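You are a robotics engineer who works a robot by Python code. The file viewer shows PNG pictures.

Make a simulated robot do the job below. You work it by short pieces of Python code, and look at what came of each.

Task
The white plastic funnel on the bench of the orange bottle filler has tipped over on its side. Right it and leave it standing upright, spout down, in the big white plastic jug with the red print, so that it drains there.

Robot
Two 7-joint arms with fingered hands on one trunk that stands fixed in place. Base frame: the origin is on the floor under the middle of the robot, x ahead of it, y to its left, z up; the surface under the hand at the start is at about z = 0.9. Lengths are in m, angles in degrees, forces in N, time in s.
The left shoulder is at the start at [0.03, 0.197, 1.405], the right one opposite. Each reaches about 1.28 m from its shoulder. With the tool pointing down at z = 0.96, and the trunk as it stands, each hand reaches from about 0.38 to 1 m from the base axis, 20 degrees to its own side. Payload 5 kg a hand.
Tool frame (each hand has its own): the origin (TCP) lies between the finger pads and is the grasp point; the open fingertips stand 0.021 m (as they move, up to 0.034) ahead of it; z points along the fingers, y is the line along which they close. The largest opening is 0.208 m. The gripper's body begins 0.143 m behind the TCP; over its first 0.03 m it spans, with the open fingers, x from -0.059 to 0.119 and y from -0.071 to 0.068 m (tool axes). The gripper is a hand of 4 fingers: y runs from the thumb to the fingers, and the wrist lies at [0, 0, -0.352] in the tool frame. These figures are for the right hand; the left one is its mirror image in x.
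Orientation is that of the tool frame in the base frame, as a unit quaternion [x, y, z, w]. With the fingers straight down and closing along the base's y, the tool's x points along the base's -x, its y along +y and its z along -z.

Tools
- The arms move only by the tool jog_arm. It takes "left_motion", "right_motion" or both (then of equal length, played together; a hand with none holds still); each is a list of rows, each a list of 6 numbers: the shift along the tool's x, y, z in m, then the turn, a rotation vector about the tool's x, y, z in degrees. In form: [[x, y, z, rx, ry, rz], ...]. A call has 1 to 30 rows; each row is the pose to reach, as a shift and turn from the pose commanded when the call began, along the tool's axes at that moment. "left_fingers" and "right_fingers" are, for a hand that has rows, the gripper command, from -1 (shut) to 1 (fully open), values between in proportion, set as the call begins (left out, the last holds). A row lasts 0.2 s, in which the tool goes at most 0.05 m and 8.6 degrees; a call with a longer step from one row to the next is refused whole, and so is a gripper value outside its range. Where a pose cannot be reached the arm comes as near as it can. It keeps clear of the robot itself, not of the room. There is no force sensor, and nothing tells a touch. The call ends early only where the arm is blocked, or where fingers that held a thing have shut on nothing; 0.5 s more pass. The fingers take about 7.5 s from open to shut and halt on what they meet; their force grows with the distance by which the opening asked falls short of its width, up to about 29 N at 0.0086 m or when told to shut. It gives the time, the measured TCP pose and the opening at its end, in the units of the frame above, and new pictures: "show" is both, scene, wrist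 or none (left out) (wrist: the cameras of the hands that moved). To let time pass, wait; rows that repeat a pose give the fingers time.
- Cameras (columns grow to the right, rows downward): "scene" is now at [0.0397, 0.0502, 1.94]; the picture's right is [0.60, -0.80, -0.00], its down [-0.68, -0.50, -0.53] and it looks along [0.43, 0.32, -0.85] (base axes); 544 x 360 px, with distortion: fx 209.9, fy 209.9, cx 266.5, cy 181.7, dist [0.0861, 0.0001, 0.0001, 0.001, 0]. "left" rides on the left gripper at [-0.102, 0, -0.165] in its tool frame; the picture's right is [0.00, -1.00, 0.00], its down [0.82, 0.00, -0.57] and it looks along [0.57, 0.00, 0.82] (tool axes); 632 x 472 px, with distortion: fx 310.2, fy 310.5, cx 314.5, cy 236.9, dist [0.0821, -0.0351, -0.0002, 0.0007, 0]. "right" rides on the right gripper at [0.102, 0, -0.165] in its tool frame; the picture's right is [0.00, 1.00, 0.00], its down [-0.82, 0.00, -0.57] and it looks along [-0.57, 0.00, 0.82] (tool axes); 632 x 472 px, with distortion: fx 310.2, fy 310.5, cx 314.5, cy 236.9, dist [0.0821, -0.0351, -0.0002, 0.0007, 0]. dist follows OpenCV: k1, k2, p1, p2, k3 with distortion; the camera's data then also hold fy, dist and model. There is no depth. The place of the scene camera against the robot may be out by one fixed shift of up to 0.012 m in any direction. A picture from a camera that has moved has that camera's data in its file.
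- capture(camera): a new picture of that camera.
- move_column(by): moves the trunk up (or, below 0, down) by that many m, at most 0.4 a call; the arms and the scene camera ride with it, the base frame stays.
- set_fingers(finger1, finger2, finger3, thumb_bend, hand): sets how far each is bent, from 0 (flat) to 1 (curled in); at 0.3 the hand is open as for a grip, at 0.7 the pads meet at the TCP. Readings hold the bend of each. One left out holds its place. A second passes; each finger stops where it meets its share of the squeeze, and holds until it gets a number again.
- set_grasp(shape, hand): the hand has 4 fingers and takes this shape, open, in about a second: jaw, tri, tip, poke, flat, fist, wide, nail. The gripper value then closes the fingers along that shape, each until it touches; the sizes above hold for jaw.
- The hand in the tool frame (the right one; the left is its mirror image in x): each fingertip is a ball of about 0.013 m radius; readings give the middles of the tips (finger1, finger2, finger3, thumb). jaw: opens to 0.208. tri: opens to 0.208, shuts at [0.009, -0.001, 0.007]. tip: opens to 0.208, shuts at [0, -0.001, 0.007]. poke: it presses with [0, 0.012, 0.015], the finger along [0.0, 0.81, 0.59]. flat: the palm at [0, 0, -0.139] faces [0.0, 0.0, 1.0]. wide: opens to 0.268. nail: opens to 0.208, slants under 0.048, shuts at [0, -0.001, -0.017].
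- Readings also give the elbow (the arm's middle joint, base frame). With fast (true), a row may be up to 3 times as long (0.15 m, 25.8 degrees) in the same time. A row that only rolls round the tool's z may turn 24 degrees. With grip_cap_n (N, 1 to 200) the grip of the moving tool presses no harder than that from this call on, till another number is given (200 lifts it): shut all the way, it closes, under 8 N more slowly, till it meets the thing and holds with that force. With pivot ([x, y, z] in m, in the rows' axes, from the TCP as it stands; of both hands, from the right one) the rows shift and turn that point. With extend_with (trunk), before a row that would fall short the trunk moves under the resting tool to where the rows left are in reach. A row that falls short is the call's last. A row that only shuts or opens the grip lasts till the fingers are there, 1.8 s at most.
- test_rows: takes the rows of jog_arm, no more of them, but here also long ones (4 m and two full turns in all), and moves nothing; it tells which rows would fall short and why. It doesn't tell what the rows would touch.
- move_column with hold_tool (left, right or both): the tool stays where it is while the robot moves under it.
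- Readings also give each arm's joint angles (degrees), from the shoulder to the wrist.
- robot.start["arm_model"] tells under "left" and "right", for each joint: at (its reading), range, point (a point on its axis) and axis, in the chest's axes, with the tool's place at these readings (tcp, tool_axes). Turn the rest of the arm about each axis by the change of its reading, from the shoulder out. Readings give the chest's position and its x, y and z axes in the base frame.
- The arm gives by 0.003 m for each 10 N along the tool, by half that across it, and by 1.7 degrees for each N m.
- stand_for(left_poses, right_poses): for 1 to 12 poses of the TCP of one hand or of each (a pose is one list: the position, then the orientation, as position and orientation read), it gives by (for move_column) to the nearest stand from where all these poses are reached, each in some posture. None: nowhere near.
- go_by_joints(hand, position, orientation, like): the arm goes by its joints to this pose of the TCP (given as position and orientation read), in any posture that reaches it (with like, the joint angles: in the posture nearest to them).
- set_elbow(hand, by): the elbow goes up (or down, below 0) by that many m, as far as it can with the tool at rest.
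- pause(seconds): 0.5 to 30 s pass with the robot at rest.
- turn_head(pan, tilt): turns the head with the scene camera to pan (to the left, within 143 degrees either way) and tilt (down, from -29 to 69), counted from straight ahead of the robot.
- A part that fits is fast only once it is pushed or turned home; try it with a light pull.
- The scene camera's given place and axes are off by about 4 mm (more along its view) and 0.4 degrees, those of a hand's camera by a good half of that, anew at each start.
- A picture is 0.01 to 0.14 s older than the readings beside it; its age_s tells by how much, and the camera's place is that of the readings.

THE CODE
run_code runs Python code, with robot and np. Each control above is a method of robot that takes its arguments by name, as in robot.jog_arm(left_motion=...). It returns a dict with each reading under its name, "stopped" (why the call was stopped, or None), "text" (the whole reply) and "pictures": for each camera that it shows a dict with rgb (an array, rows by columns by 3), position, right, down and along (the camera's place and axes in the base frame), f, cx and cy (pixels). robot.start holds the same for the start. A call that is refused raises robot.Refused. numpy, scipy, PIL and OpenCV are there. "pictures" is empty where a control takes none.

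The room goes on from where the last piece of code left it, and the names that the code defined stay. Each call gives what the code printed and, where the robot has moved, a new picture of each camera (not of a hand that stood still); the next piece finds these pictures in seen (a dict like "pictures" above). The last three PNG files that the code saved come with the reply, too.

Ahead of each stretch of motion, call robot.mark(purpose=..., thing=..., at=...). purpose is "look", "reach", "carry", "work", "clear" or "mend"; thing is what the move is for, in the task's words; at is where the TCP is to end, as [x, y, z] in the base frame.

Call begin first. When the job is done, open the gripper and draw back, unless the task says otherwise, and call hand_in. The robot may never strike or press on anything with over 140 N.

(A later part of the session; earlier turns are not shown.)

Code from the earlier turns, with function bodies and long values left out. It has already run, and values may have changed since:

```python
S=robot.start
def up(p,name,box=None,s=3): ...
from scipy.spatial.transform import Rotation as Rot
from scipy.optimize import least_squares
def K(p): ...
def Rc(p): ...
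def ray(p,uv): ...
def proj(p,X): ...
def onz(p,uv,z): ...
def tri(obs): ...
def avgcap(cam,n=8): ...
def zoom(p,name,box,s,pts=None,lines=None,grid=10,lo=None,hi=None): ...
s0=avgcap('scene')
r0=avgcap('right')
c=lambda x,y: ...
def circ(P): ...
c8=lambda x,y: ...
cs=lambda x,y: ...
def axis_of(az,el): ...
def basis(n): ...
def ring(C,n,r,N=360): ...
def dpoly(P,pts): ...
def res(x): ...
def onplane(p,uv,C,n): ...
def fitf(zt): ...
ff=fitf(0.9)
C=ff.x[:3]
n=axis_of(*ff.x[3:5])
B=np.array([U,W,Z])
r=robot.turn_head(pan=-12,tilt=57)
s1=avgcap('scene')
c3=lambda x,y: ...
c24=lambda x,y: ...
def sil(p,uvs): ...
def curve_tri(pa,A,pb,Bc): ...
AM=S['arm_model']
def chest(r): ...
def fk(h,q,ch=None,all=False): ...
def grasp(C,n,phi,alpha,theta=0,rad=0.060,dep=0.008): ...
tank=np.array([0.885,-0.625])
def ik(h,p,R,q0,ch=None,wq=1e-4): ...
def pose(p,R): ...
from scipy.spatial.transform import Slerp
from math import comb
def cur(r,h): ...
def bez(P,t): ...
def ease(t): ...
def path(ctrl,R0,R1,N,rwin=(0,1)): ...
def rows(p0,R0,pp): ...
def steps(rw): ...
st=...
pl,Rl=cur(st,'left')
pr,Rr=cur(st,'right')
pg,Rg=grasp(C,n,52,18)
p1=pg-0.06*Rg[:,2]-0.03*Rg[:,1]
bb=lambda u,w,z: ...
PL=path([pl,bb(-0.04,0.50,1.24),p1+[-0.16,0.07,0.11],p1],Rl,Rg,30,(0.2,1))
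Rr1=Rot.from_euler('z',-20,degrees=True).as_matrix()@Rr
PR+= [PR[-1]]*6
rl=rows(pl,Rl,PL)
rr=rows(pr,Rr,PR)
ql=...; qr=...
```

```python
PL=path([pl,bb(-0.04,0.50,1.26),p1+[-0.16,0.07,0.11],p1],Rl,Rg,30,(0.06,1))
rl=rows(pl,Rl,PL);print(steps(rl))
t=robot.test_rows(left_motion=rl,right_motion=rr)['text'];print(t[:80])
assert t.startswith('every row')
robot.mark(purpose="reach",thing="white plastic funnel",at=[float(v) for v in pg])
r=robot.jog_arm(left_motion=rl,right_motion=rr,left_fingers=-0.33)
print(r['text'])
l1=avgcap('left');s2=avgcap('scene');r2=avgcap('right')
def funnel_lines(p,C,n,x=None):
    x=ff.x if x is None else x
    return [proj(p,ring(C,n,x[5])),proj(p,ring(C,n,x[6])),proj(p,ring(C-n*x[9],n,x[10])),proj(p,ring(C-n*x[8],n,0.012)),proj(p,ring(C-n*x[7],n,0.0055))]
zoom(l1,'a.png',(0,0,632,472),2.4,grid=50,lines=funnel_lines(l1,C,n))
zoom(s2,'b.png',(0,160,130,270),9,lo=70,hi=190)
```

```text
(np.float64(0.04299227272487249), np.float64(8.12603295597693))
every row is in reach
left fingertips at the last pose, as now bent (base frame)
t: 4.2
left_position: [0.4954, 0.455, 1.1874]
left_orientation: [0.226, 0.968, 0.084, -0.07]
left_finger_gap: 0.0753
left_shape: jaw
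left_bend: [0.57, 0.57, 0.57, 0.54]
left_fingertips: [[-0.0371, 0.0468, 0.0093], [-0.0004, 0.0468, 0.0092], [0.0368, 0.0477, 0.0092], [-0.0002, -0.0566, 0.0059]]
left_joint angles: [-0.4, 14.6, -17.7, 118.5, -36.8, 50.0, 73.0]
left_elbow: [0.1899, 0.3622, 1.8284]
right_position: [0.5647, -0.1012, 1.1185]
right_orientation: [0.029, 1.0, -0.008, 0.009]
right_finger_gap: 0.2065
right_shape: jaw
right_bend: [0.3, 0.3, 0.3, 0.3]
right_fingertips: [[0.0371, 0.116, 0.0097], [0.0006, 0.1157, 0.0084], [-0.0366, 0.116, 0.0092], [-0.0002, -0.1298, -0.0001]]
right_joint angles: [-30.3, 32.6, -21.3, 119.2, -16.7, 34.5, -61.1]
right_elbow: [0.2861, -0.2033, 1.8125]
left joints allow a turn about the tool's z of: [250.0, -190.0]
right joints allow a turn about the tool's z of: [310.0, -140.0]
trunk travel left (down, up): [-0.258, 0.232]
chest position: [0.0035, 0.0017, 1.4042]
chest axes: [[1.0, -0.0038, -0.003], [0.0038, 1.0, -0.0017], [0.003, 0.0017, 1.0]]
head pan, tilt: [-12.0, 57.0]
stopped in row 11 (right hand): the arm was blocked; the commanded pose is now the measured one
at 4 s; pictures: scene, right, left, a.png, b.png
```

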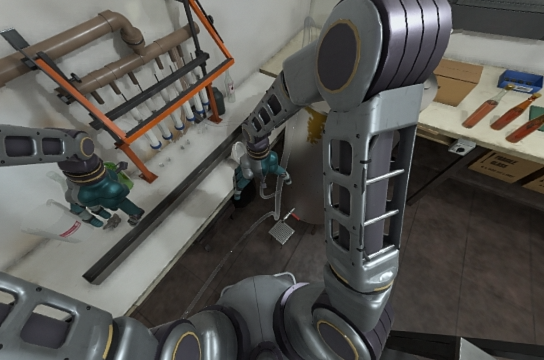

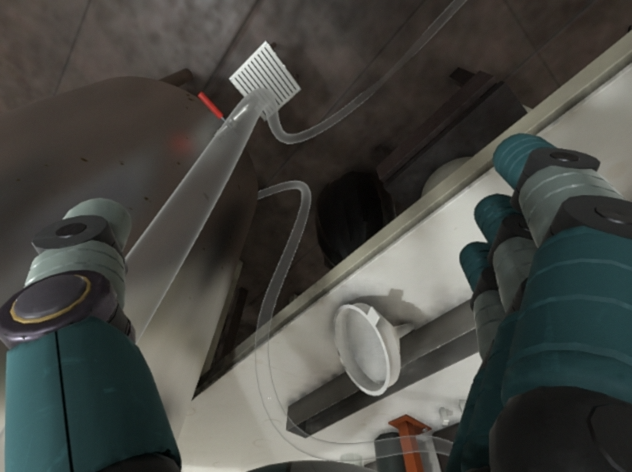

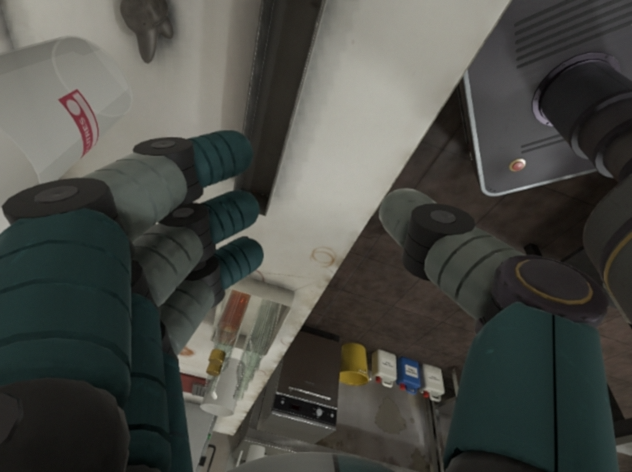

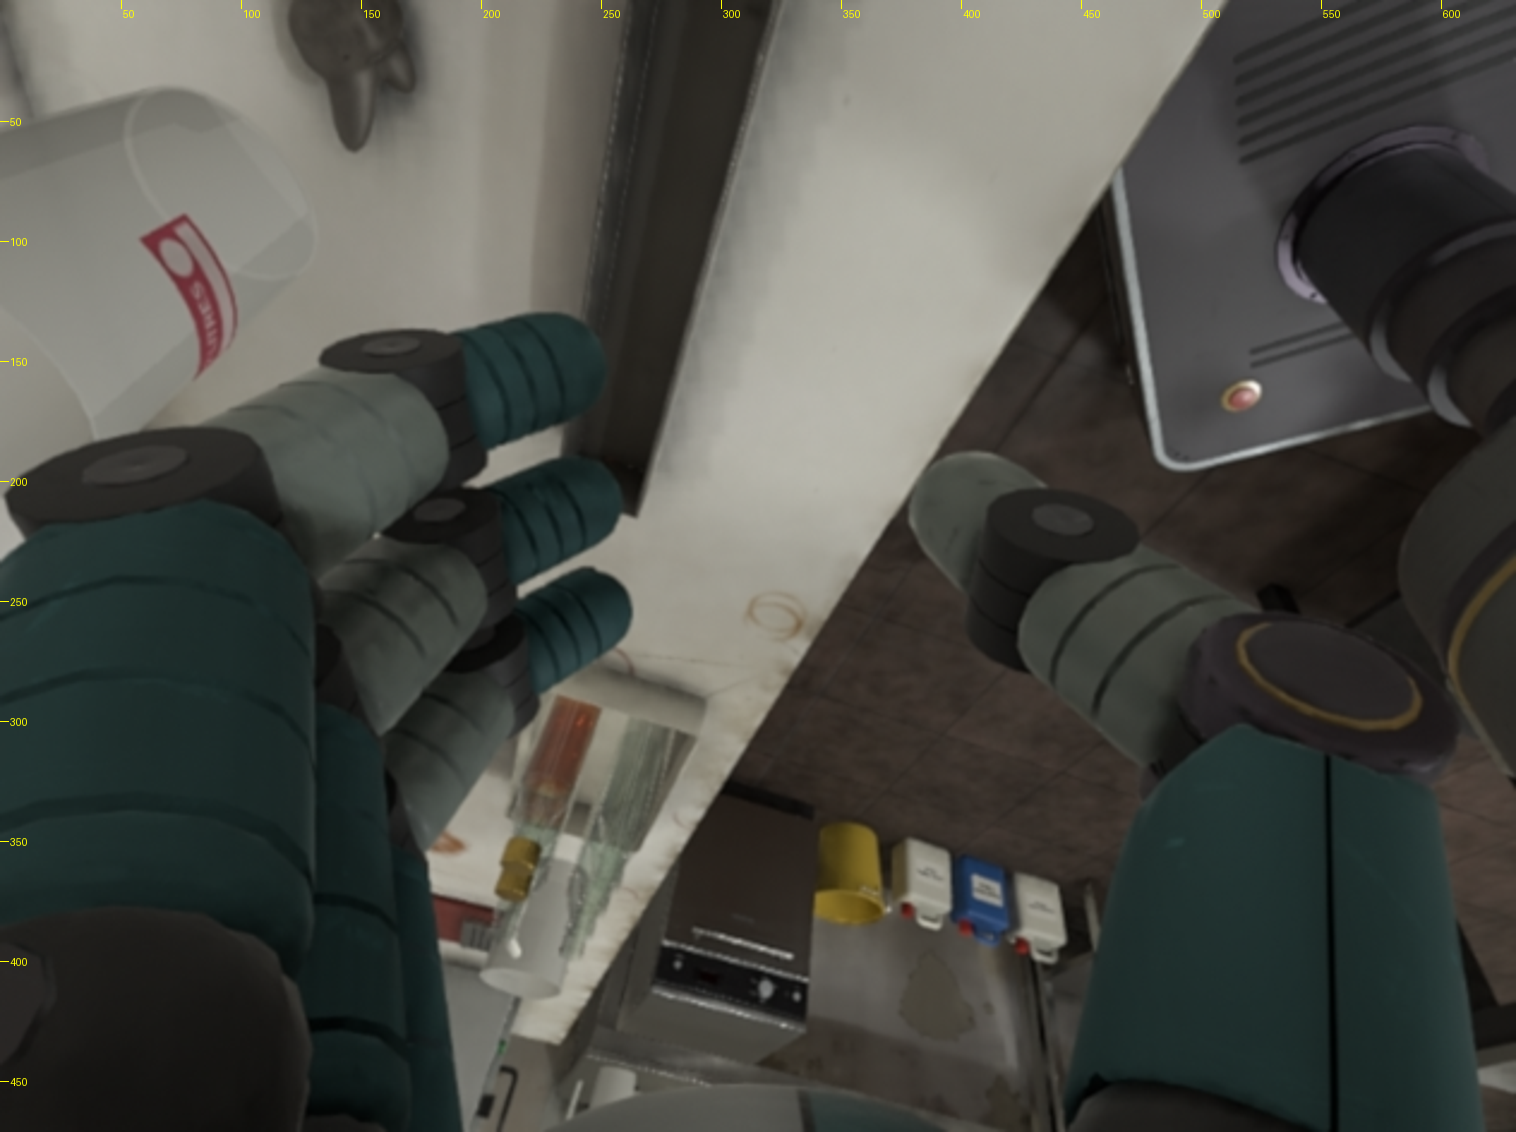

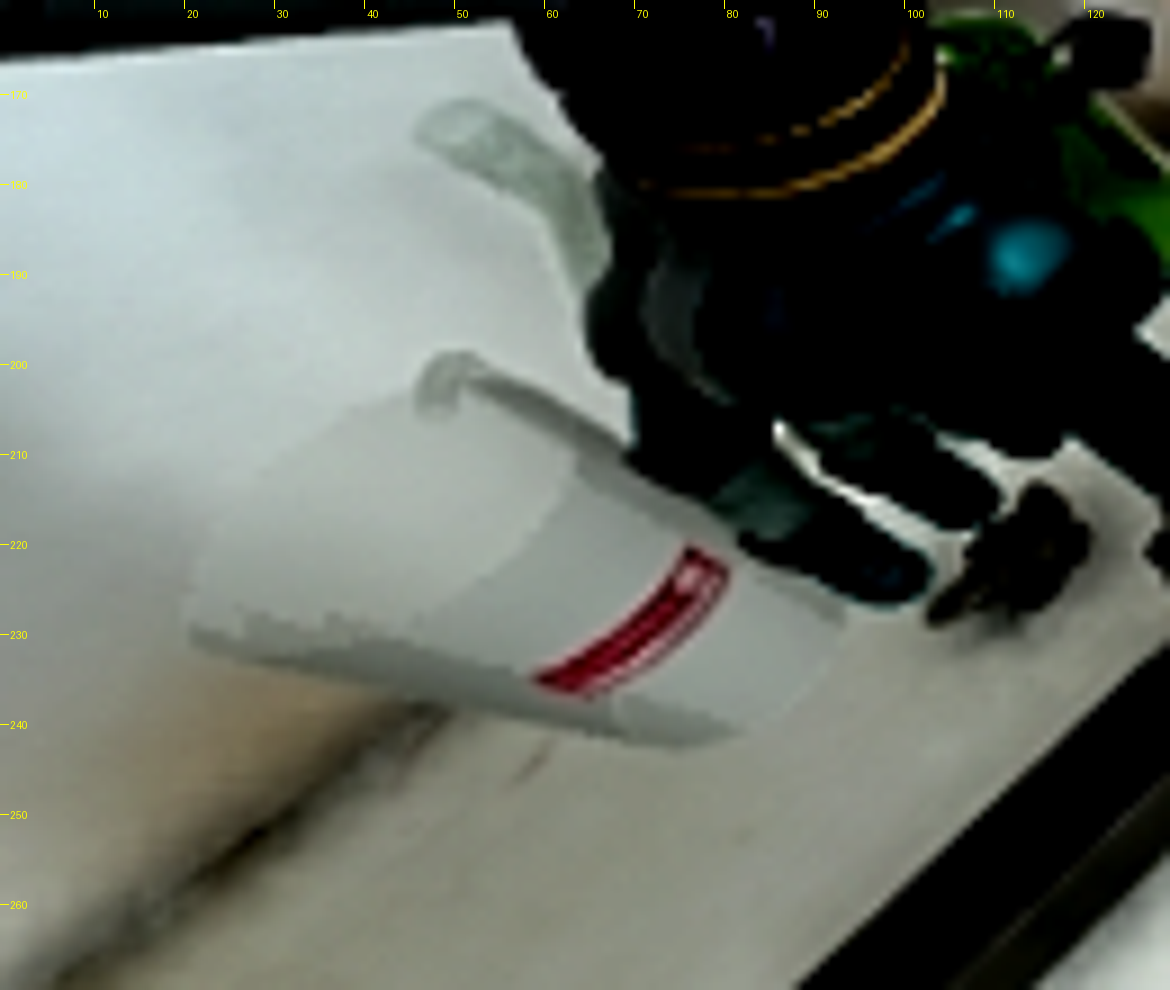

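```python
zoom(s2,'a.png',(210,70,350,250),7,grid=10,lo=0,hi=170)
zoom(r2,'b.png',(0,30,420,472),2.8,grid=20,lo=0,hi=170)
zoom(s1,'c.png',(250,0,350,230),5,grid=10,lo=0,hi=200)
print({a:b for a,b in r2.items() if a!='rgb'})
pr,Rr=cur(r,'right');print([pr+Rr@np.array(t) for t in r['right_fingertips']])
```

```text
{'position': array([ 0.4619, -0.0932,  1.2789]), 'right': array([ 0.0635,  0.9979, -0.0161]), 'down': array([ 0.8101, -0.0421,  0.5848]), 'along': array([ 0.5829, -0.0502, -0.811 ]), 'f': 310.2, 'cx': 314.5, 'cy': 236.9, 'fy': 310.5, 'dist': array([ 0.0821, -0.0351, -0.0002,  0.0007,  0.    ]), 'model': 'radial', 'age_s': 0.029}
[array([0.5346, 0.0166, 1.1063]), array([0.571 , 0.0142, 1.1083]), array([0.6081, 0.0123, 1.1082]), array([ 0.5574, -0.2308,  1.1206])]
at 4 s; pictures: a.png, b.png, c.png
```

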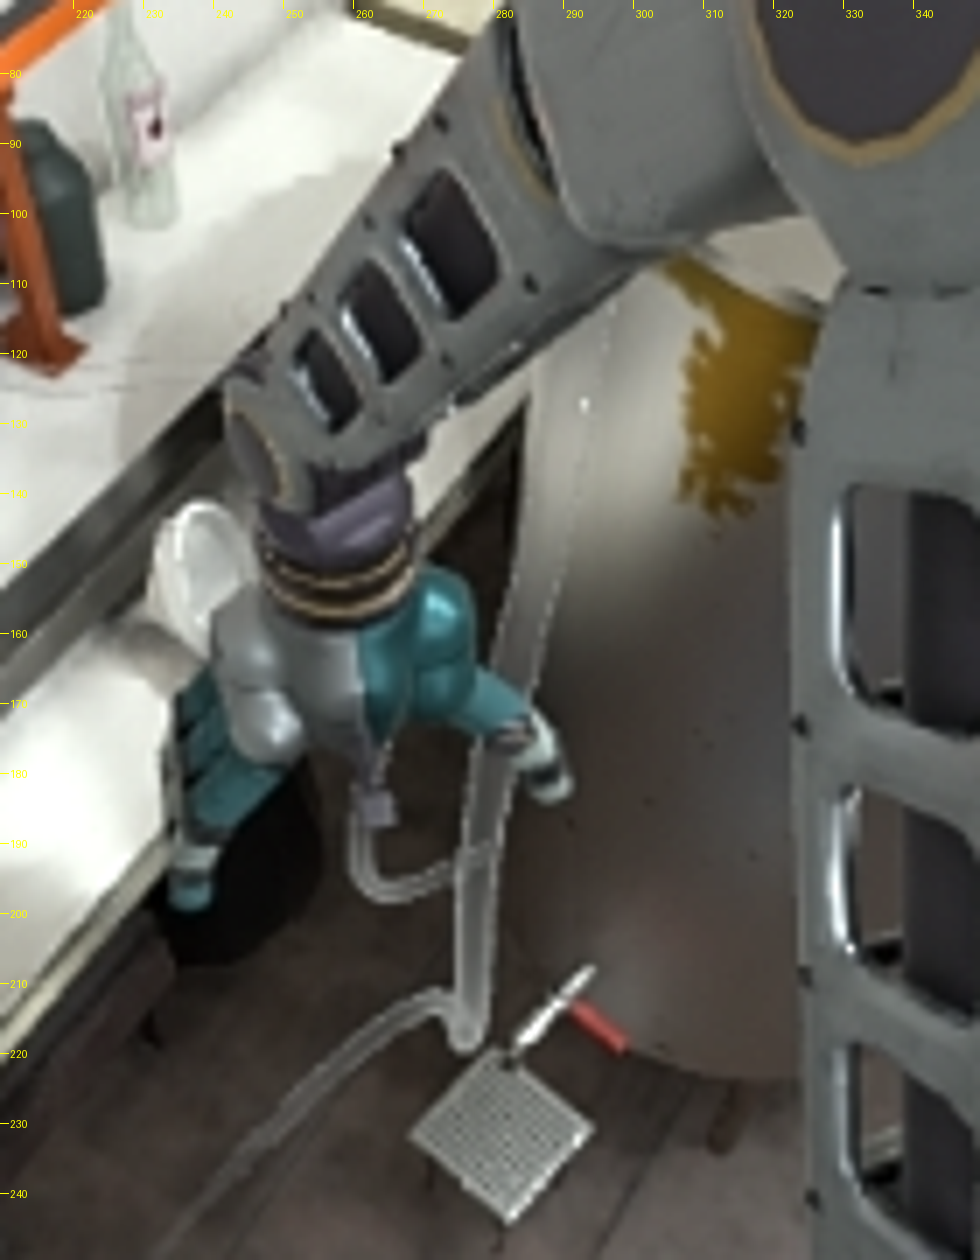

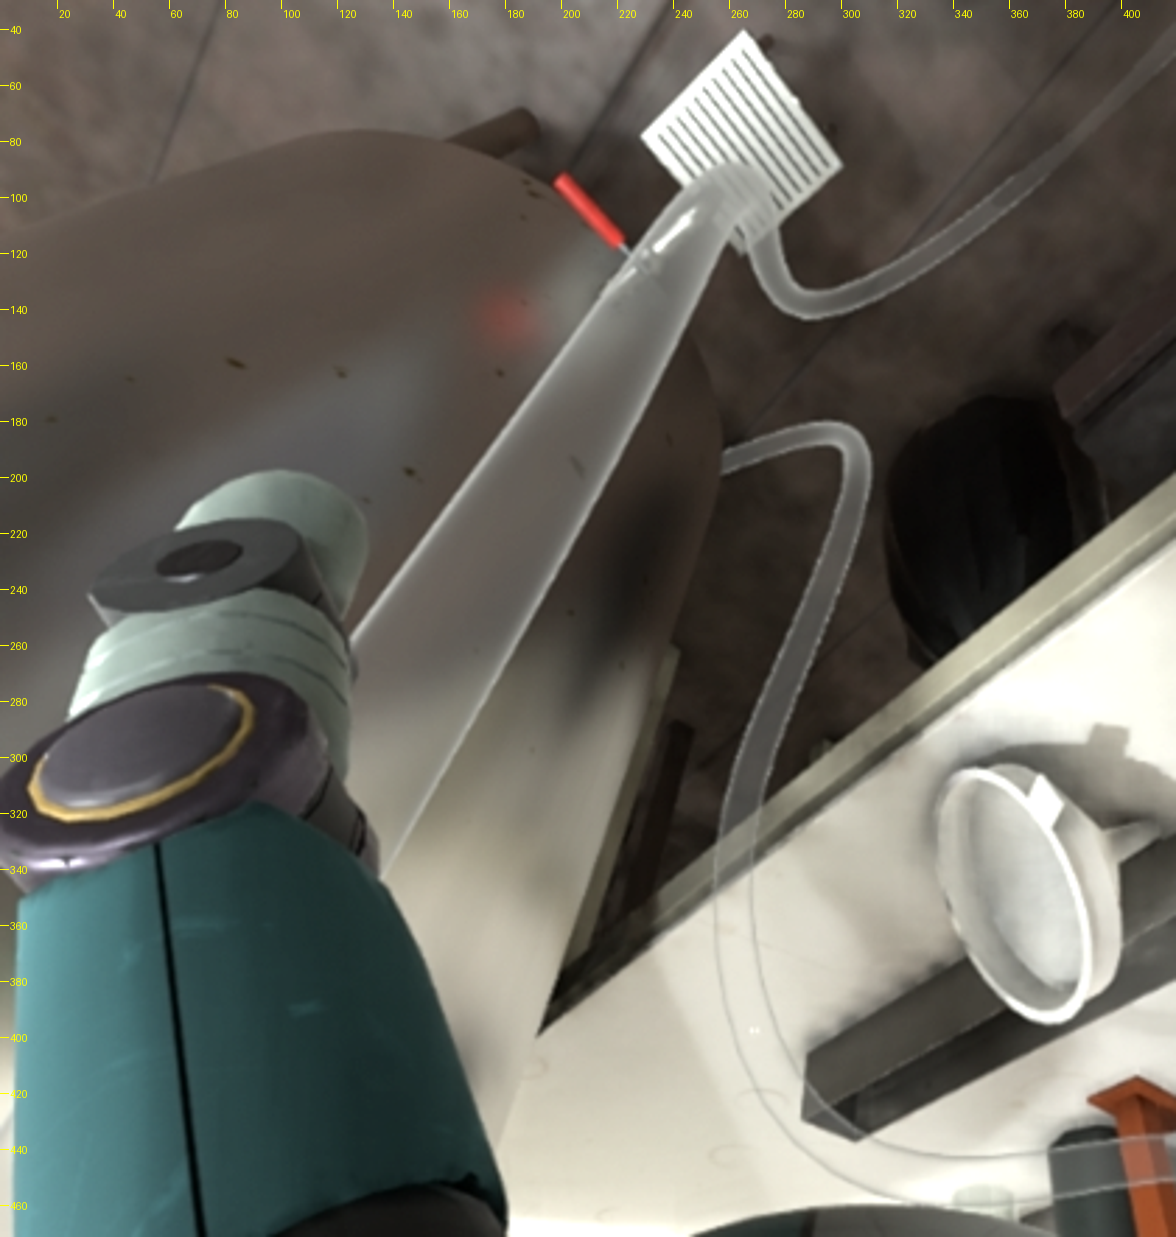

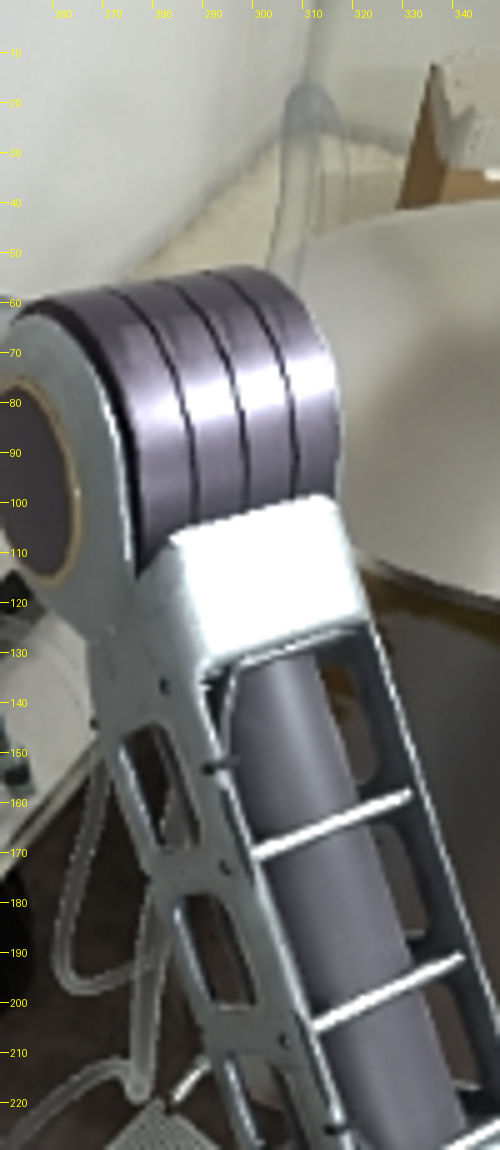

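```python
c28=lambda x,y:(x/2.8-.5,30+y/2.8-.5)
c7=lambda x,y:(210+x/7-.5,70+y/7-.5)
hr=[c28(*q) for q in [(722,185),(655,300),(565,450),(425,655),(320,810)]]
hs=[c7(*q) for q in [(471,1010),(476,900),(488,790),(516,660),(545,560),(563,430),(575,330)]]
curve_tri(s2,hs,r2,hr)
print();curve_tri(r2,hr,s2,hs)
print();curve_tri(r2,hr,s0,[(360,258),(390,241),(410,230),(432,219),(450,210)])
def width_pos(p,a,b,dia):
    da,db=ray(p,a),ray(p,b);ang=np.arccos(da@db);d=(da+db)/np.linalg.norm(da+db);return p['position']+d*dia/2/np.sin(ang/2),ang
for dia in (0.036,0.04):
    print(dia,[width_pos(s2,c7(*a),c7(*b),dia)[0] for a,b in [((455,900),(497,902)),((520,555),(572,565)),((528,420),(597,430))]], width_pos(s1,(304,52),(310.5,53),dia)[0],width_pos(s1,(306,22),(314.5,22),dia)[0])
for uv in [(292,117),(300,85),(307,52),(308,35),(310,20),(317,38)]:
    d=ray(s1,uv);print(uv,[ (s1['position']+d*h/np.hypot(d[0],d[1])).round(3) for h in (0.6,0.65,0.7,0.75,0.8,0.9)])
zoom(r2,'a.png',(325,285,425,405),9,lo=40,hi=210)
zoom(l1,'b.png',(0,20,150,200),6,lo=80,hi=170)
zoom(s1,'c.png',(285,5,345,70),14,grid=10,lo=70,hi=190)
```

```text
[ 0.5668 -0.195   0.734 ] 3.9
[ 0.5601 -0.1876  0.9532] 0.2
[ 0.5688 -0.1915  1.0938] 0.1
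[ 0.6279 -0.2224  1.1556] 30.6
[ 0.7804 -0.2916  1.071 ] 65.9
[ 1.094  -0.4116  0.8902] 94.3
[ 0.2013 -0.0721  1.8067] 96.3

[ 0.5587 -0.1915  0.7834] 0.0
[ 0.5612 -0.188   0.959 ] 0.0
[ 0.5684 -0.1911  1.0628] 0.0
[ 0.5758 -0.1981  1.14  ] 0.0
[ 0.5861 -0.2071  1.1712] 0.5

[ 0.5564 -0.1892  0.795 ] 0.0
[ 0.5732 -0.1995  0.9203] 0.0
[ 0.5856 -0.2069  1.0278] 0.0
[ 0.5879 -0.2092  1.1253] 0.1
[ 0.5923 -0.2128  1.1658] 0.1
0.036 [array([ 0.6242, -0.2094,  0.8274]), array([ 0.6885, -0.2575,  1.1804]), array([ 0.5922, -0.2202,  1.3989])] [ 1.2236 -0.4911  1.3241] [ 1.0829 -0.4241  1.5174]
0.04 [array([ 0.688 , -0.231 ,  0.7036]), array([ 0.7594, -0.2844,  1.0959]), array([ 0.6524, -0.243 ,  1.3387])] [ 1.3536 -0.5444  1.2555] [ 1.1972 -0.4699  1.4704]
(292, 117) [array([ 0.615, -0.224,  1.44 ]), array([ 0.662, -0.242,  1.398]), array([ 0.708, -0.259,  1.357]), array([ 0.755, -0.277,  1.315]), array([ 0.802, -0.295,  1.273]), array([ 0.895, -0.33 ,  1.19 ])]
(300, 85) [array([ 0.611, -0.234,  1.559]), array([ 0.657, -0.252,  1.527]), array([ 0.704, -0.271,  1.496]), array([ 0.75 , -0.289,  1.464]), array([ 0.797, -0.308,  1.432]), array([ 0.89 , -0.345,  1.368])]
(307, 52) [array([ 0.609, -0.238,  1.649]), array([ 0.655, -0.257,  1.625]), array([ 0.702, -0.276,  1.601]), array([ 0.748, -0.295,  1.576]), array([ 0.794, -0.314,  1.552]), array([ 0.887, -0.352,  1.503])]
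(308, 35) [array([ 0.611, -0.234,  1.686]), array([ 0.657, -0.253,  1.665]), array([ 0.704, -0.272,  1.644]), array([ 0.75 , -0.29 ,  1.623]), array([ 0.796, -0.309,  1.601]), array([ 0.889, -0.346,  1.559])]
(310, 20) [array([ 0.611, -0.234,  1.715]), array([ 0.657, -0.252,  1.696]), array([ 0.704, -0.271,  1.678]), array([ 0.75 , -0.289,  1.659]), array([ 0.797, -0.308,  1.64 ]), array([ 0.89 , -0.345,  1.603])]
(317, 38) [array([ 0.602, -0.255,  1.682]), array([ 0.648, -0.276,  1.66 ]), array([ 0.693, -0.296,  1.638]), array([ 0.739, -0.316,  1.617]), array([ 0.785, -0.337,  1.595]), array([ 0.876, -0.377,  1.552])]
at 4 s; pictures: a.png, b.png, c.png
```

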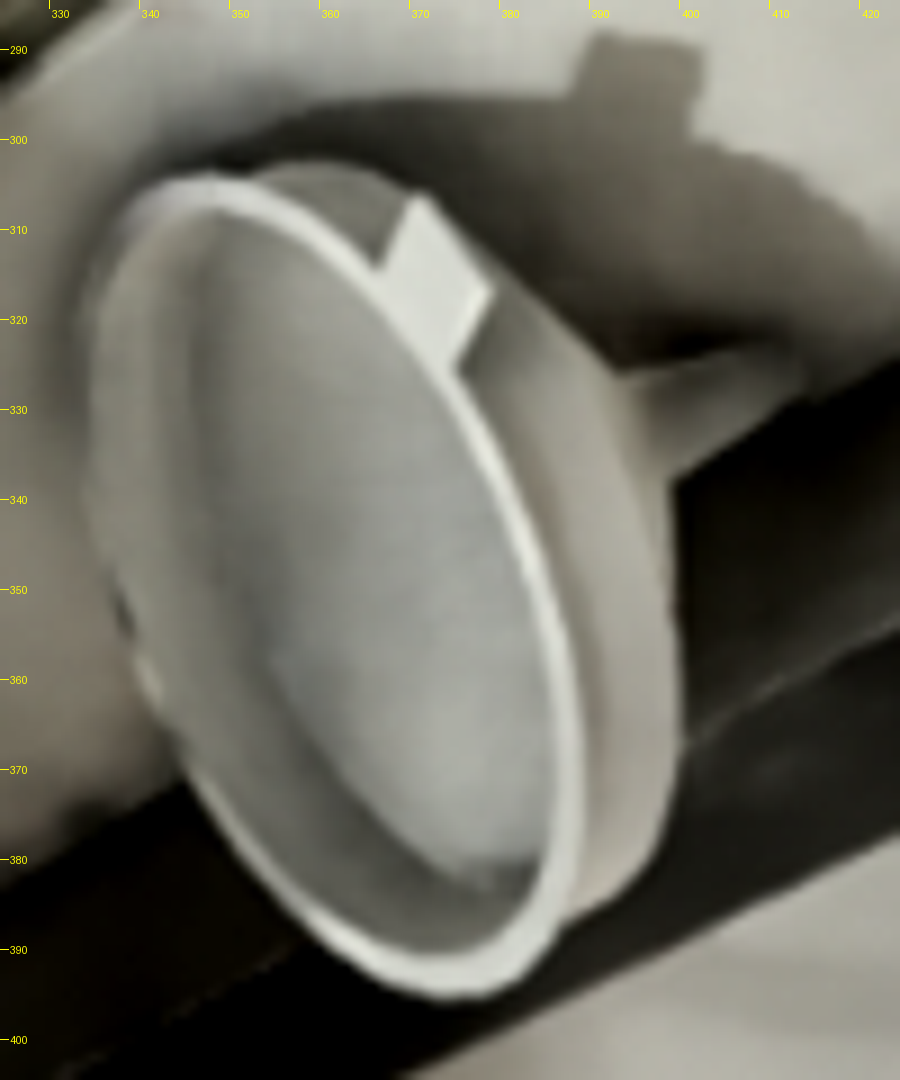

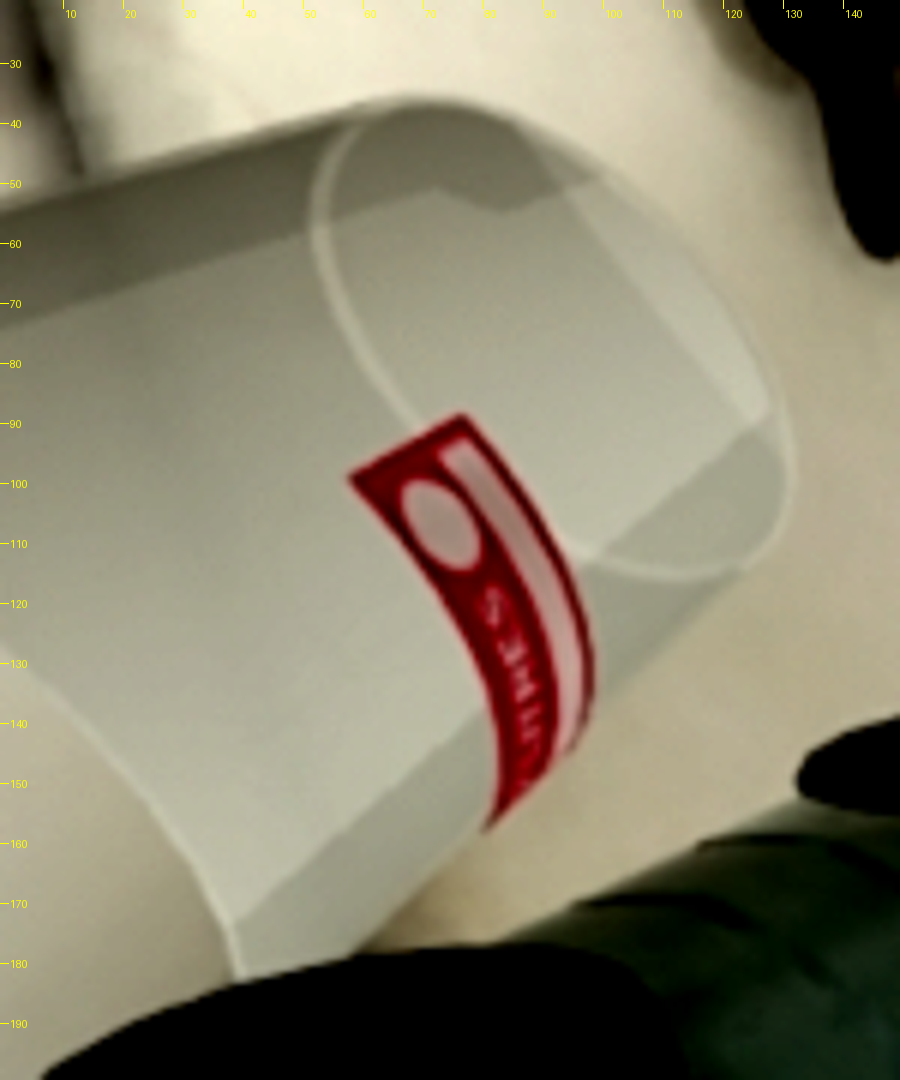

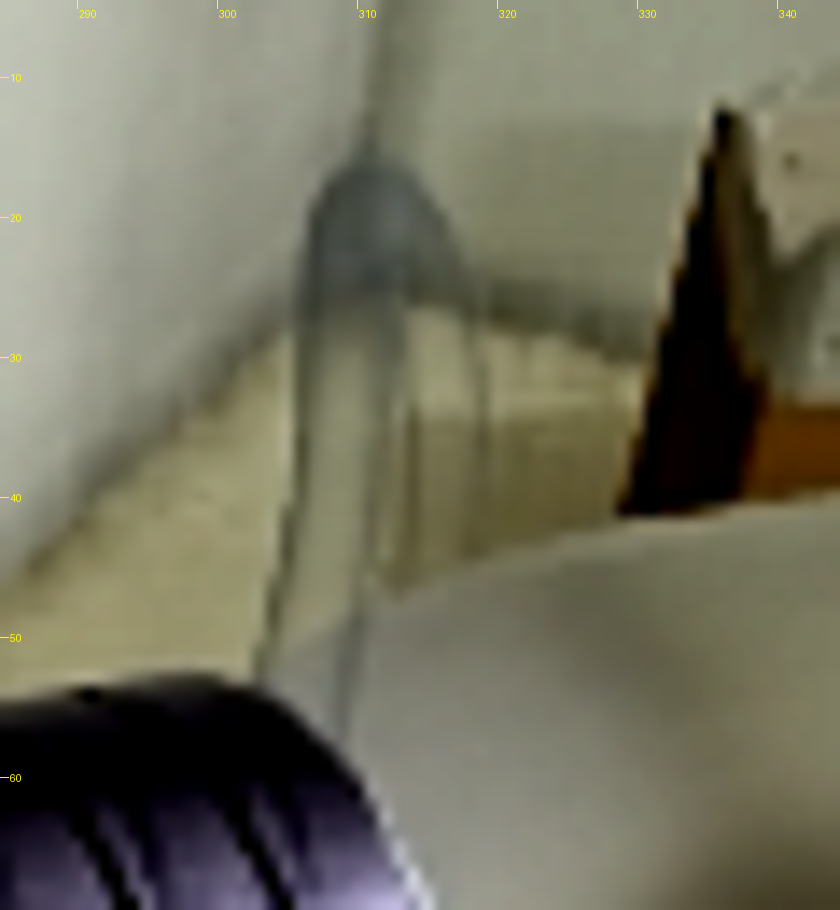

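```python
hose0=np.array([[0.558,-0.19,0.78],[0.565,-0.193,0.95],[0.577,-0.2,1.06],[0.588,-0.208,1.16],[0.60,-0.215,1.3],[0.62,-0.225,1.44]])
Rdown=np.diag([-1.,1,-1])
Rr1=Rot.from_euler('z',32,degrees=True).as_matrix()@Rot.from_euler('y',-35,degrees=True).as_matrix()@Rdown
pr,Rr=cur(r,'right');pr1=np.array([0.37,-0.50,1.19])
PR=path([pr,[0.36,-0.14,1.12],[0.39,-0.25,1.13],pr1],Rr,Rr1,20,(0.35,1))
rr=rows(pr,Rr,PR);print(steps(rr))
qr=np.array(r['right_joint angles'])
def dseg(X,Pl):
    a=Pl[:-1];d=Pl[1:]-a;t=np.clip(((X-a)*d).sum(1)/(d*d).sum(1),0,1);return np.linalg.norm(X-a-t[:,None]*d,axis=1).min()
for p,R in PR:
    qr,e=ik('right',p,R,qr);A=fk('right',qr,all=True)[2]
    tips=[p+R@np.array(t) for t in S['right_fingertips']]
    print(p.round(3),[round(dseg(t,hose0),3) for t in tips],round(min(np.linalg.norm(t[:2]-[0.879,-0.619]) for t in tips)-0.31,3),A[3].round(2),qr.round(0))
print(robot.test_rows(right_motion=rr)['text'])
```

```text
(np.float64(0.03772641438072321), np.float64(5.621132875495583))
[ 0.561 -0.102  1.119] [np.float64(0.224), np.float64(0.217), np.float64(0.216), np.float64(0.033)] 0.204 [ 0.29 -0.2   1.81] [-30.  32. -22. 120. -17.  34. -61.]
[ 0.551 -0.104  1.119] [np.float64(0.225), np.float64(0.216), np.float64(0.213), np.float64(0.043)] 0.209 [ 0.28 -0.2   1.81] [-31.  32. -22. 121. -17.  34. -60.]
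[ 0.535 -0.108  1.119] [np.float64(0.226), np.float64(0.214), np.float64(0.209), np.float64(0.06)] 0.216 [ 0.27 -0.21  1.82] [-32.  30. -23. 124. -18.  32. -60.]
[ 0.514 -0.114  1.119] [np.float64(0.228), np.float64(0.213), np.float64(0.204), np.float64(0.081)] 0.226 [ 0.26 -0.21  1.83] [-33.  29. -24. 127. -19.  31. -59.]
[ 0.489 -0.123  1.12 ] [np.float64(0.232), np.float64(0.213), np.float64(0.2), np.float64(0.108)] 0.237 [ 0.25 -0.22  1.83] [-34.  26. -25. 131. -20.  30. -58.]
[ 0.462 -0.137  1.121] [np.float64(0.236), np.float64(0.214), np.float64(0.195), np.float64(0.138)] 0.248 [ 0.23 -0.23  1.84] [-35.  24. -27. 135. -22.  28. -57.]
[ 0.436 -0.157  1.123] [np.float64(0.239), np.float64(0.213), np.float64(0.189), np.float64(0.17)] 0.255 [ 0.21 -0.25  1.85] [-35.  21. -29. 139. -25.  27. -56.]
[ 0.414 -0.185  1.127] [np.float64(0.24), np.float64(0.21), np.float64(0.183), np.float64(0.201)] 0.256 [ 0.19 -0.27  1.85] [-35.  17. -32. 142. -28.  26. -57.]
[ 0.399 -0.218  1.132] [np.float64(0.24), np.float64(0.208), np.float64(0.176), np.float64(0.229)] 0.248 [ 0.16 -0.3   1.86] [-34.  12. -35. 145. -33.  25. -59.]
[ 0.39  -0.254  1.138] [np.float64(0.24), np.float64(0.207), np.float64(0.173), np.float64(0.255)] 0.235 [ 0.12 -0.34  1.85] [-28.   7. -35. 147. -38.  25. -64.]
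[ 0.384 -0.291  1.144] [np.float64(0.245), np.float64(0.211), np.float64(0.176), np.float64(0.279)] 0.218 [ 0.09 -0.37  1.85] [-16.   2. -29. 147. -37.  25. -76.]
[ 0.381 -0.327  1.152] [np.float64(0.254), np.float64(0.22), np.float64(0.185), np.float64(0.303)] 0.201 [ 0.05 -0.38  1.85] [ -6.  -2. -27. 147. -31.  23. -94.]
[ 0.379 -0.362  1.159] [np.float64(0.268), np.float64(0.234), np.float64(0.199), np.float64(0.326)] 0.184 [ 0.02 -0.38  1.85] [  -5.   -6.  -35.  147.  -23.   20. -114.]
[ 0.377 -0.394  1.166] [np.float64(0.285), np.float64(0.252), np.float64(0.218), np.float64(0.348)] 0.17 [-0.02 -0.4   1.84] [ -12.  -10.  -49.  146.  -17.   19. -132.]
[ 0.375 -0.423  1.172] [np.float64(0.303), np.float64(0.272), np.float64(0.239), np.float64(0.367)] 0.158 [-0.05 -0.43  1.82] [ -22.  -15.  -63.  144.  -15.   21. -144.]
[ 0.374 -0.449  1.178] [np.float64(0.322), np.float64(0.292), np.float64(0.259), np.float64(0.385)] 0.149 [-0.09 -0.45  1.79] [ -28.  -21.  -72.  141.  -16.   25. -151.]
[ 0.372 -0.47   1.183] [np.float64(0.339), np.float64(0.309), np.float64(0.278), np.float64(0.399)] 0.142 [-0.12 -0.48  1.76] [ -31.  -26.  -77.  138.  -18.   28. -156.]
[ 0.371 -0.486  1.187] [np.float64(0.352), np.float64(0.324), np.float64(0.293), np.float64(0.41)] 0.137 [-0.14 -0.49  1.74] [ -33.  -30.  -79.  135.  -19.   32. -160.]
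[ 0.37  -0.496  1.189] [np.float64(0.361), np.float64(0.333), np.float64(0.303), np.float64(0.417)] 0.134 [-0.16 -0.5   1.73] [ -34.  -33.  -81.  133.  -19.   34. -163.]
[ 0.37 -0.5   1.19] [np.float64(0.364), np.float64(0.336), np.float64(0.306), np.float64(0.419)] 0.133 [-0.16 -0.5   1.72] [ -34.  -34.  -81.  133.  -20.   35. -164.]
every row is in reach
right fingertips at the last pose, as now bent (base frame): [[0.31, -0.419, 1.161], [0.335, -0.401, 1.182], [0.36, -0.384, 1.203], [0.471, -0.607, 1.188]]
at 4 s; pictures: scene
```

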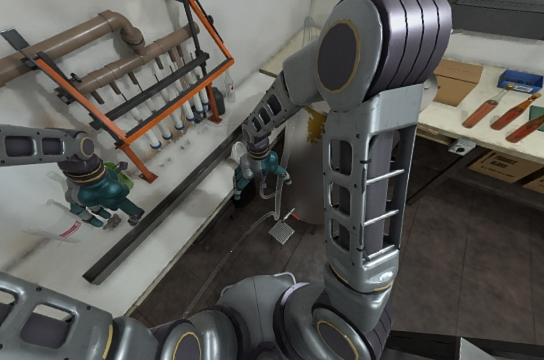

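```python
Rr1=Rot.from_euler('z',22,degrees=True).as_matrix()@Rot.from_euler('y',-12,degrees=True).as_matrix()@Rdown
pr1=np.array([0.37,-0.50,1.30])
PR=path([pr,[0.36,-0.14,1.12],[0.39,-0.25,1.24],pr1],Rr,Rr1,20,(0.35,1))
rr=rows(pr,Rr,PR);print(steps(rr))
qr=np.array(r['right_joint angles']);ok=True
for i,(p,R) in enumerate(PR):
    qr,e=ik('right',p,R,qr);A=fk('right',qr,all=True)[2]
    tips=[p+R@np.array(t) for t in S['right_fingertips']]
    dh=min(dseg(t,hose0) for t in tips);dt=min(np.linalg.norm(t[:2]-[0.879,-0.619]) for t in tips)-0.31
    if i%2: print(p.round(3),round(dh,3),round(dt,3),A[3].round(2),qr.round(0))
    ok&=(A[3][0]>-0.02)and dt>0.1 and (i<5 or dh>0.1)
t=robot.test_rows(right_motion=rr)['text'];print(t,ok)
if ok and t.startswith('every row'):
    robot.mark(purpose="mend",thing="right hand clear of the hose, making room at the funnel",at=[float(v) for v in pr1])
    r=robot.jog_arm(right_motion=rr);print(r['text'])
    s3=avgcap('scene');r3=avgcap('right')
    zoom(r3,'a.png',(0,0,632,472),2.4,grid=20,lo=0,hi=200)
    zoom(s3,'b.png',(210,0,350,230),6,grid=10,lo=0,hi=200)
```

```text
(np.float64(0.039995106014128465), np.float64(3.1839934947314625))
[ 0.55  -0.104  1.119] 0.044 0.209 [ 0.28 -0.2   1.81] [-31.  32. -22. 121. -17.  34. -60.]
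[ 0.511 -0.115  1.122] 0.084 0.227 [ 0.26 -0.22  1.83] [-33.  28. -24. 127. -19.  31. -59.]
[ 0.458 -0.139  1.136] 0.143 0.249 [ 0.21 -0.24  1.85] [-36.  22. -27. 135. -23.  30. -57.]
[ 0.413 -0.187  1.166] 0.187 0.256 [ 0.15 -0.3   1.86] [-36.  11. -30. 141. -28.  34. -57.]
[ 0.39  -0.252  1.205] 0.179 0.238 [ 0.07 -0.36  1.85] [-34.  -1. -33. 142. -33.  41. -64.]
[ 0.381 -0.322  1.24 ] 0.186 0.208 [-0.01 -0.41  1.83] [-31. -12. -37. 141. -36.  48. -77.]
[ 0.377 -0.39   1.267] 0.212 0.182 [-0.06 -0.44  1.81] [-30. -19. -42. 137. -38.  53. -92.]
[ 0.374 -0.446  1.286] 0.247 0.165 [-0.1  -0.46  1.79] [ -30.  -24.  -47.  132.  -38.   56. -105.]
[ 0.371 -0.485  1.296] 0.277 0.156 [-0.12 -0.47  1.77] [ -32.  -27.  -52.  128.  -38.   58. -114.]
[ 0.37 -0.5   1.3 ] 0.289 0.153 [-0.12 -0.47  1.77] [ -32.  -28.  -53.  127.  -38.   59. -118.]
every row is in reach
right fingertips at the last pose, as now bent (base frame): [[0.317, -0.41, 1.283], [0.35, -0.395, 1.291], [0.383, -0.38, 1.298], [0.451, -0.619, 1.297]] False
at 4 s; pictures: scene
```

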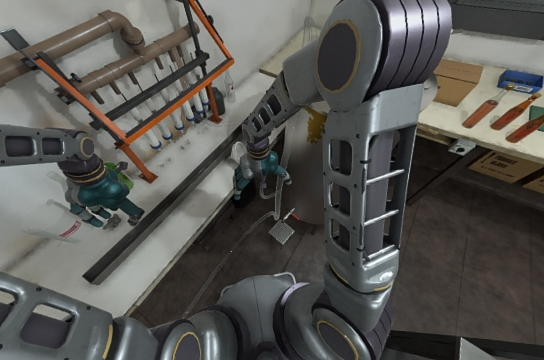

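```python
Rr1=Rot.from_euler('z',-15,degrees=True).as_matrix()@Rdown
pr1=np.array([0.33,-0.50,1.12])
PR=path([pr,[0.36,-0.14,1.12],[0.40,-0.25,1.12],pr1],Rr,Rr1,20,(0.35,1))
rr=rows(pr,Rr,PR);print(steps(rr))
qr=np.array(r['right_joint angles']);ok=True
for i,(p,R) in enumerate(PR):
    qr,e=ik('right',p,R,qr);A=fk('right',qr,all=True)[2]
    tips=[p+R@np.array(t) for t in S['right_fingertips']]
    dh=min(dseg(t,hose0) for t in tips);dt=min(np.linalg.norm(t[:2]-[0.879,-0.619]) for t in tips)-0.31
    if i%2: print(p.round(3),round(dh,3),round(dt,3),A[3].round(2),qr.round(0))
    ok&=(A[3][0]>-0.02)and dt>0.1 and (i<5 or dh>0.1)
t=robot.test_rows(right_motion=rr)['text'];print(t,ok)
if ok and t.startswith('every row'):
    robot.mark(purpose="mend",thing="right hand clear of the hose, making room at the funnel",at=[float(v) for v in pr1])
    r=robot.jog_arm(right_motion=rr);print(r['text'])
    s3=avgcap('scene');r3=avgcap('right')
    zoom(s3,'b.png',(210,0,350,230),6,grid=10,lo=0,hi=200)
```

```text
(np.float64(0.03770879185279872), np.float64(1.354092485223224))
[ 0.551 -0.104  1.119] 0.043 0.209 [ 0.28 -0.2   1.81] [-31.  32. -22. 121. -17.  34. -60.]
[ 0.514 -0.114  1.119] 0.081 0.226 [ 0.26 -0.21  1.83] [-33.  29. -24. 127. -19.  31. -59.]
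[ 0.462 -0.137  1.119] 0.137 0.247 [ 0.23 -0.23  1.84] [-35.  24. -27. 135. -22.  28. -57.]
[ 0.414 -0.185  1.12 ] 0.18 0.257 [ 0.19 -0.27  1.85] [-35.  18. -32. 142. -28.  26. -57.]
[ 0.386 -0.254  1.12 ] 0.161 0.25 [ 0.16 -0.31  1.85] [-30.  12. -37. 145. -32.  26. -62.]
[ 0.37  -0.327  1.12 ] 0.162 0.242 [ 0.13 -0.34  1.85] [-23.   8. -41. 145. -34.  26. -70.]
[ 0.356 -0.394  1.12 ] 0.189 0.244 [ 0.12 -0.36  1.85] [-16.   6. -44. 142. -31.  27. -81.]
[ 0.343 -0.449  1.12 ] 0.227 0.239 [ 0.11 -0.37  1.84] [-10.   5. -46. 139. -27.  28. -90.]
[ 0.334 -0.486  1.12 ] 0.257 0.226 [ 0.11 -0.38  1.84] [ -6.   6. -47. 136. -23.  28. -97.]
[ 0.33 -0.5   1.12] 0.269 0.222 [ 0.11 -0.38  1.84] [  -4.    6.  -48.  135.  -22.   29. -100.]
every row is in reach
right fingertips at the last pose, as now bent (base frame): [[0.346, -0.38, 1.111], [0.382, -0.388, 1.11], [0.418, -0.396, 1.11], [0.329, -0.628, 1.117]] True
t: 9.4
left_position: [0.4938, 0.4591, 1.1901]
left_orientation: [0.22, 0.969, 0.084, -0.068]
left_finger_gap: 0.0692
left_shape: jaw
left_bend: [0.57, 0.57, 0.57, 0.57]
left_fingertips: [[-0.0365, 0.0469, 0.0085], [0.0002, 0.0475, 0.0078], [0.0368, 0.0477, 0.0082], [0.0, -0.0498, 0.0066]]
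left_joint angles: [-0.1, 14.5, -17.8, 118.4, -36.6, 49.9, 72.8]
left_elbow: [0.1903, 0.3646, 1.827]
right_position: [0.3581, -0.501, 1.1179]
right_orientation: [0.106, 0.994, 0.006, 0.0]
right_finger_gap: 0.2058
right_shape: jaw
right_bend: [0.3, 0.3, 0.3, 0.31]
right_fingertips: [[0.0365, 0.1167, 0.0077], [0.0006, 0.1157, 0.0084], [-0.0366, 0.116, 0.0092], [-0.0007, -0.1187, 0.006]]
right_joint angles: [-0.1, 8.0, -42.0, 132.3, -18.5, 29.9, -103.7]
right_elbow: [0.1312, -0.3876, 1.8363]
right joints allow a turn about the tool's z of: [360.0, -70.0]
trunk travel left (down, up): [-0.258, 0.232]
chest position: [0.0037, 0.0005, 1.4043]
chest axes: [[1.0, 0.0, -0.0024], [0.0, 1.0, 0.0002], [0.0024, -0.0002, 1.0]]
head pan, tilt: [-12.0, 57.0]
at 9 s; pictures: scene, right, left, b.png
```

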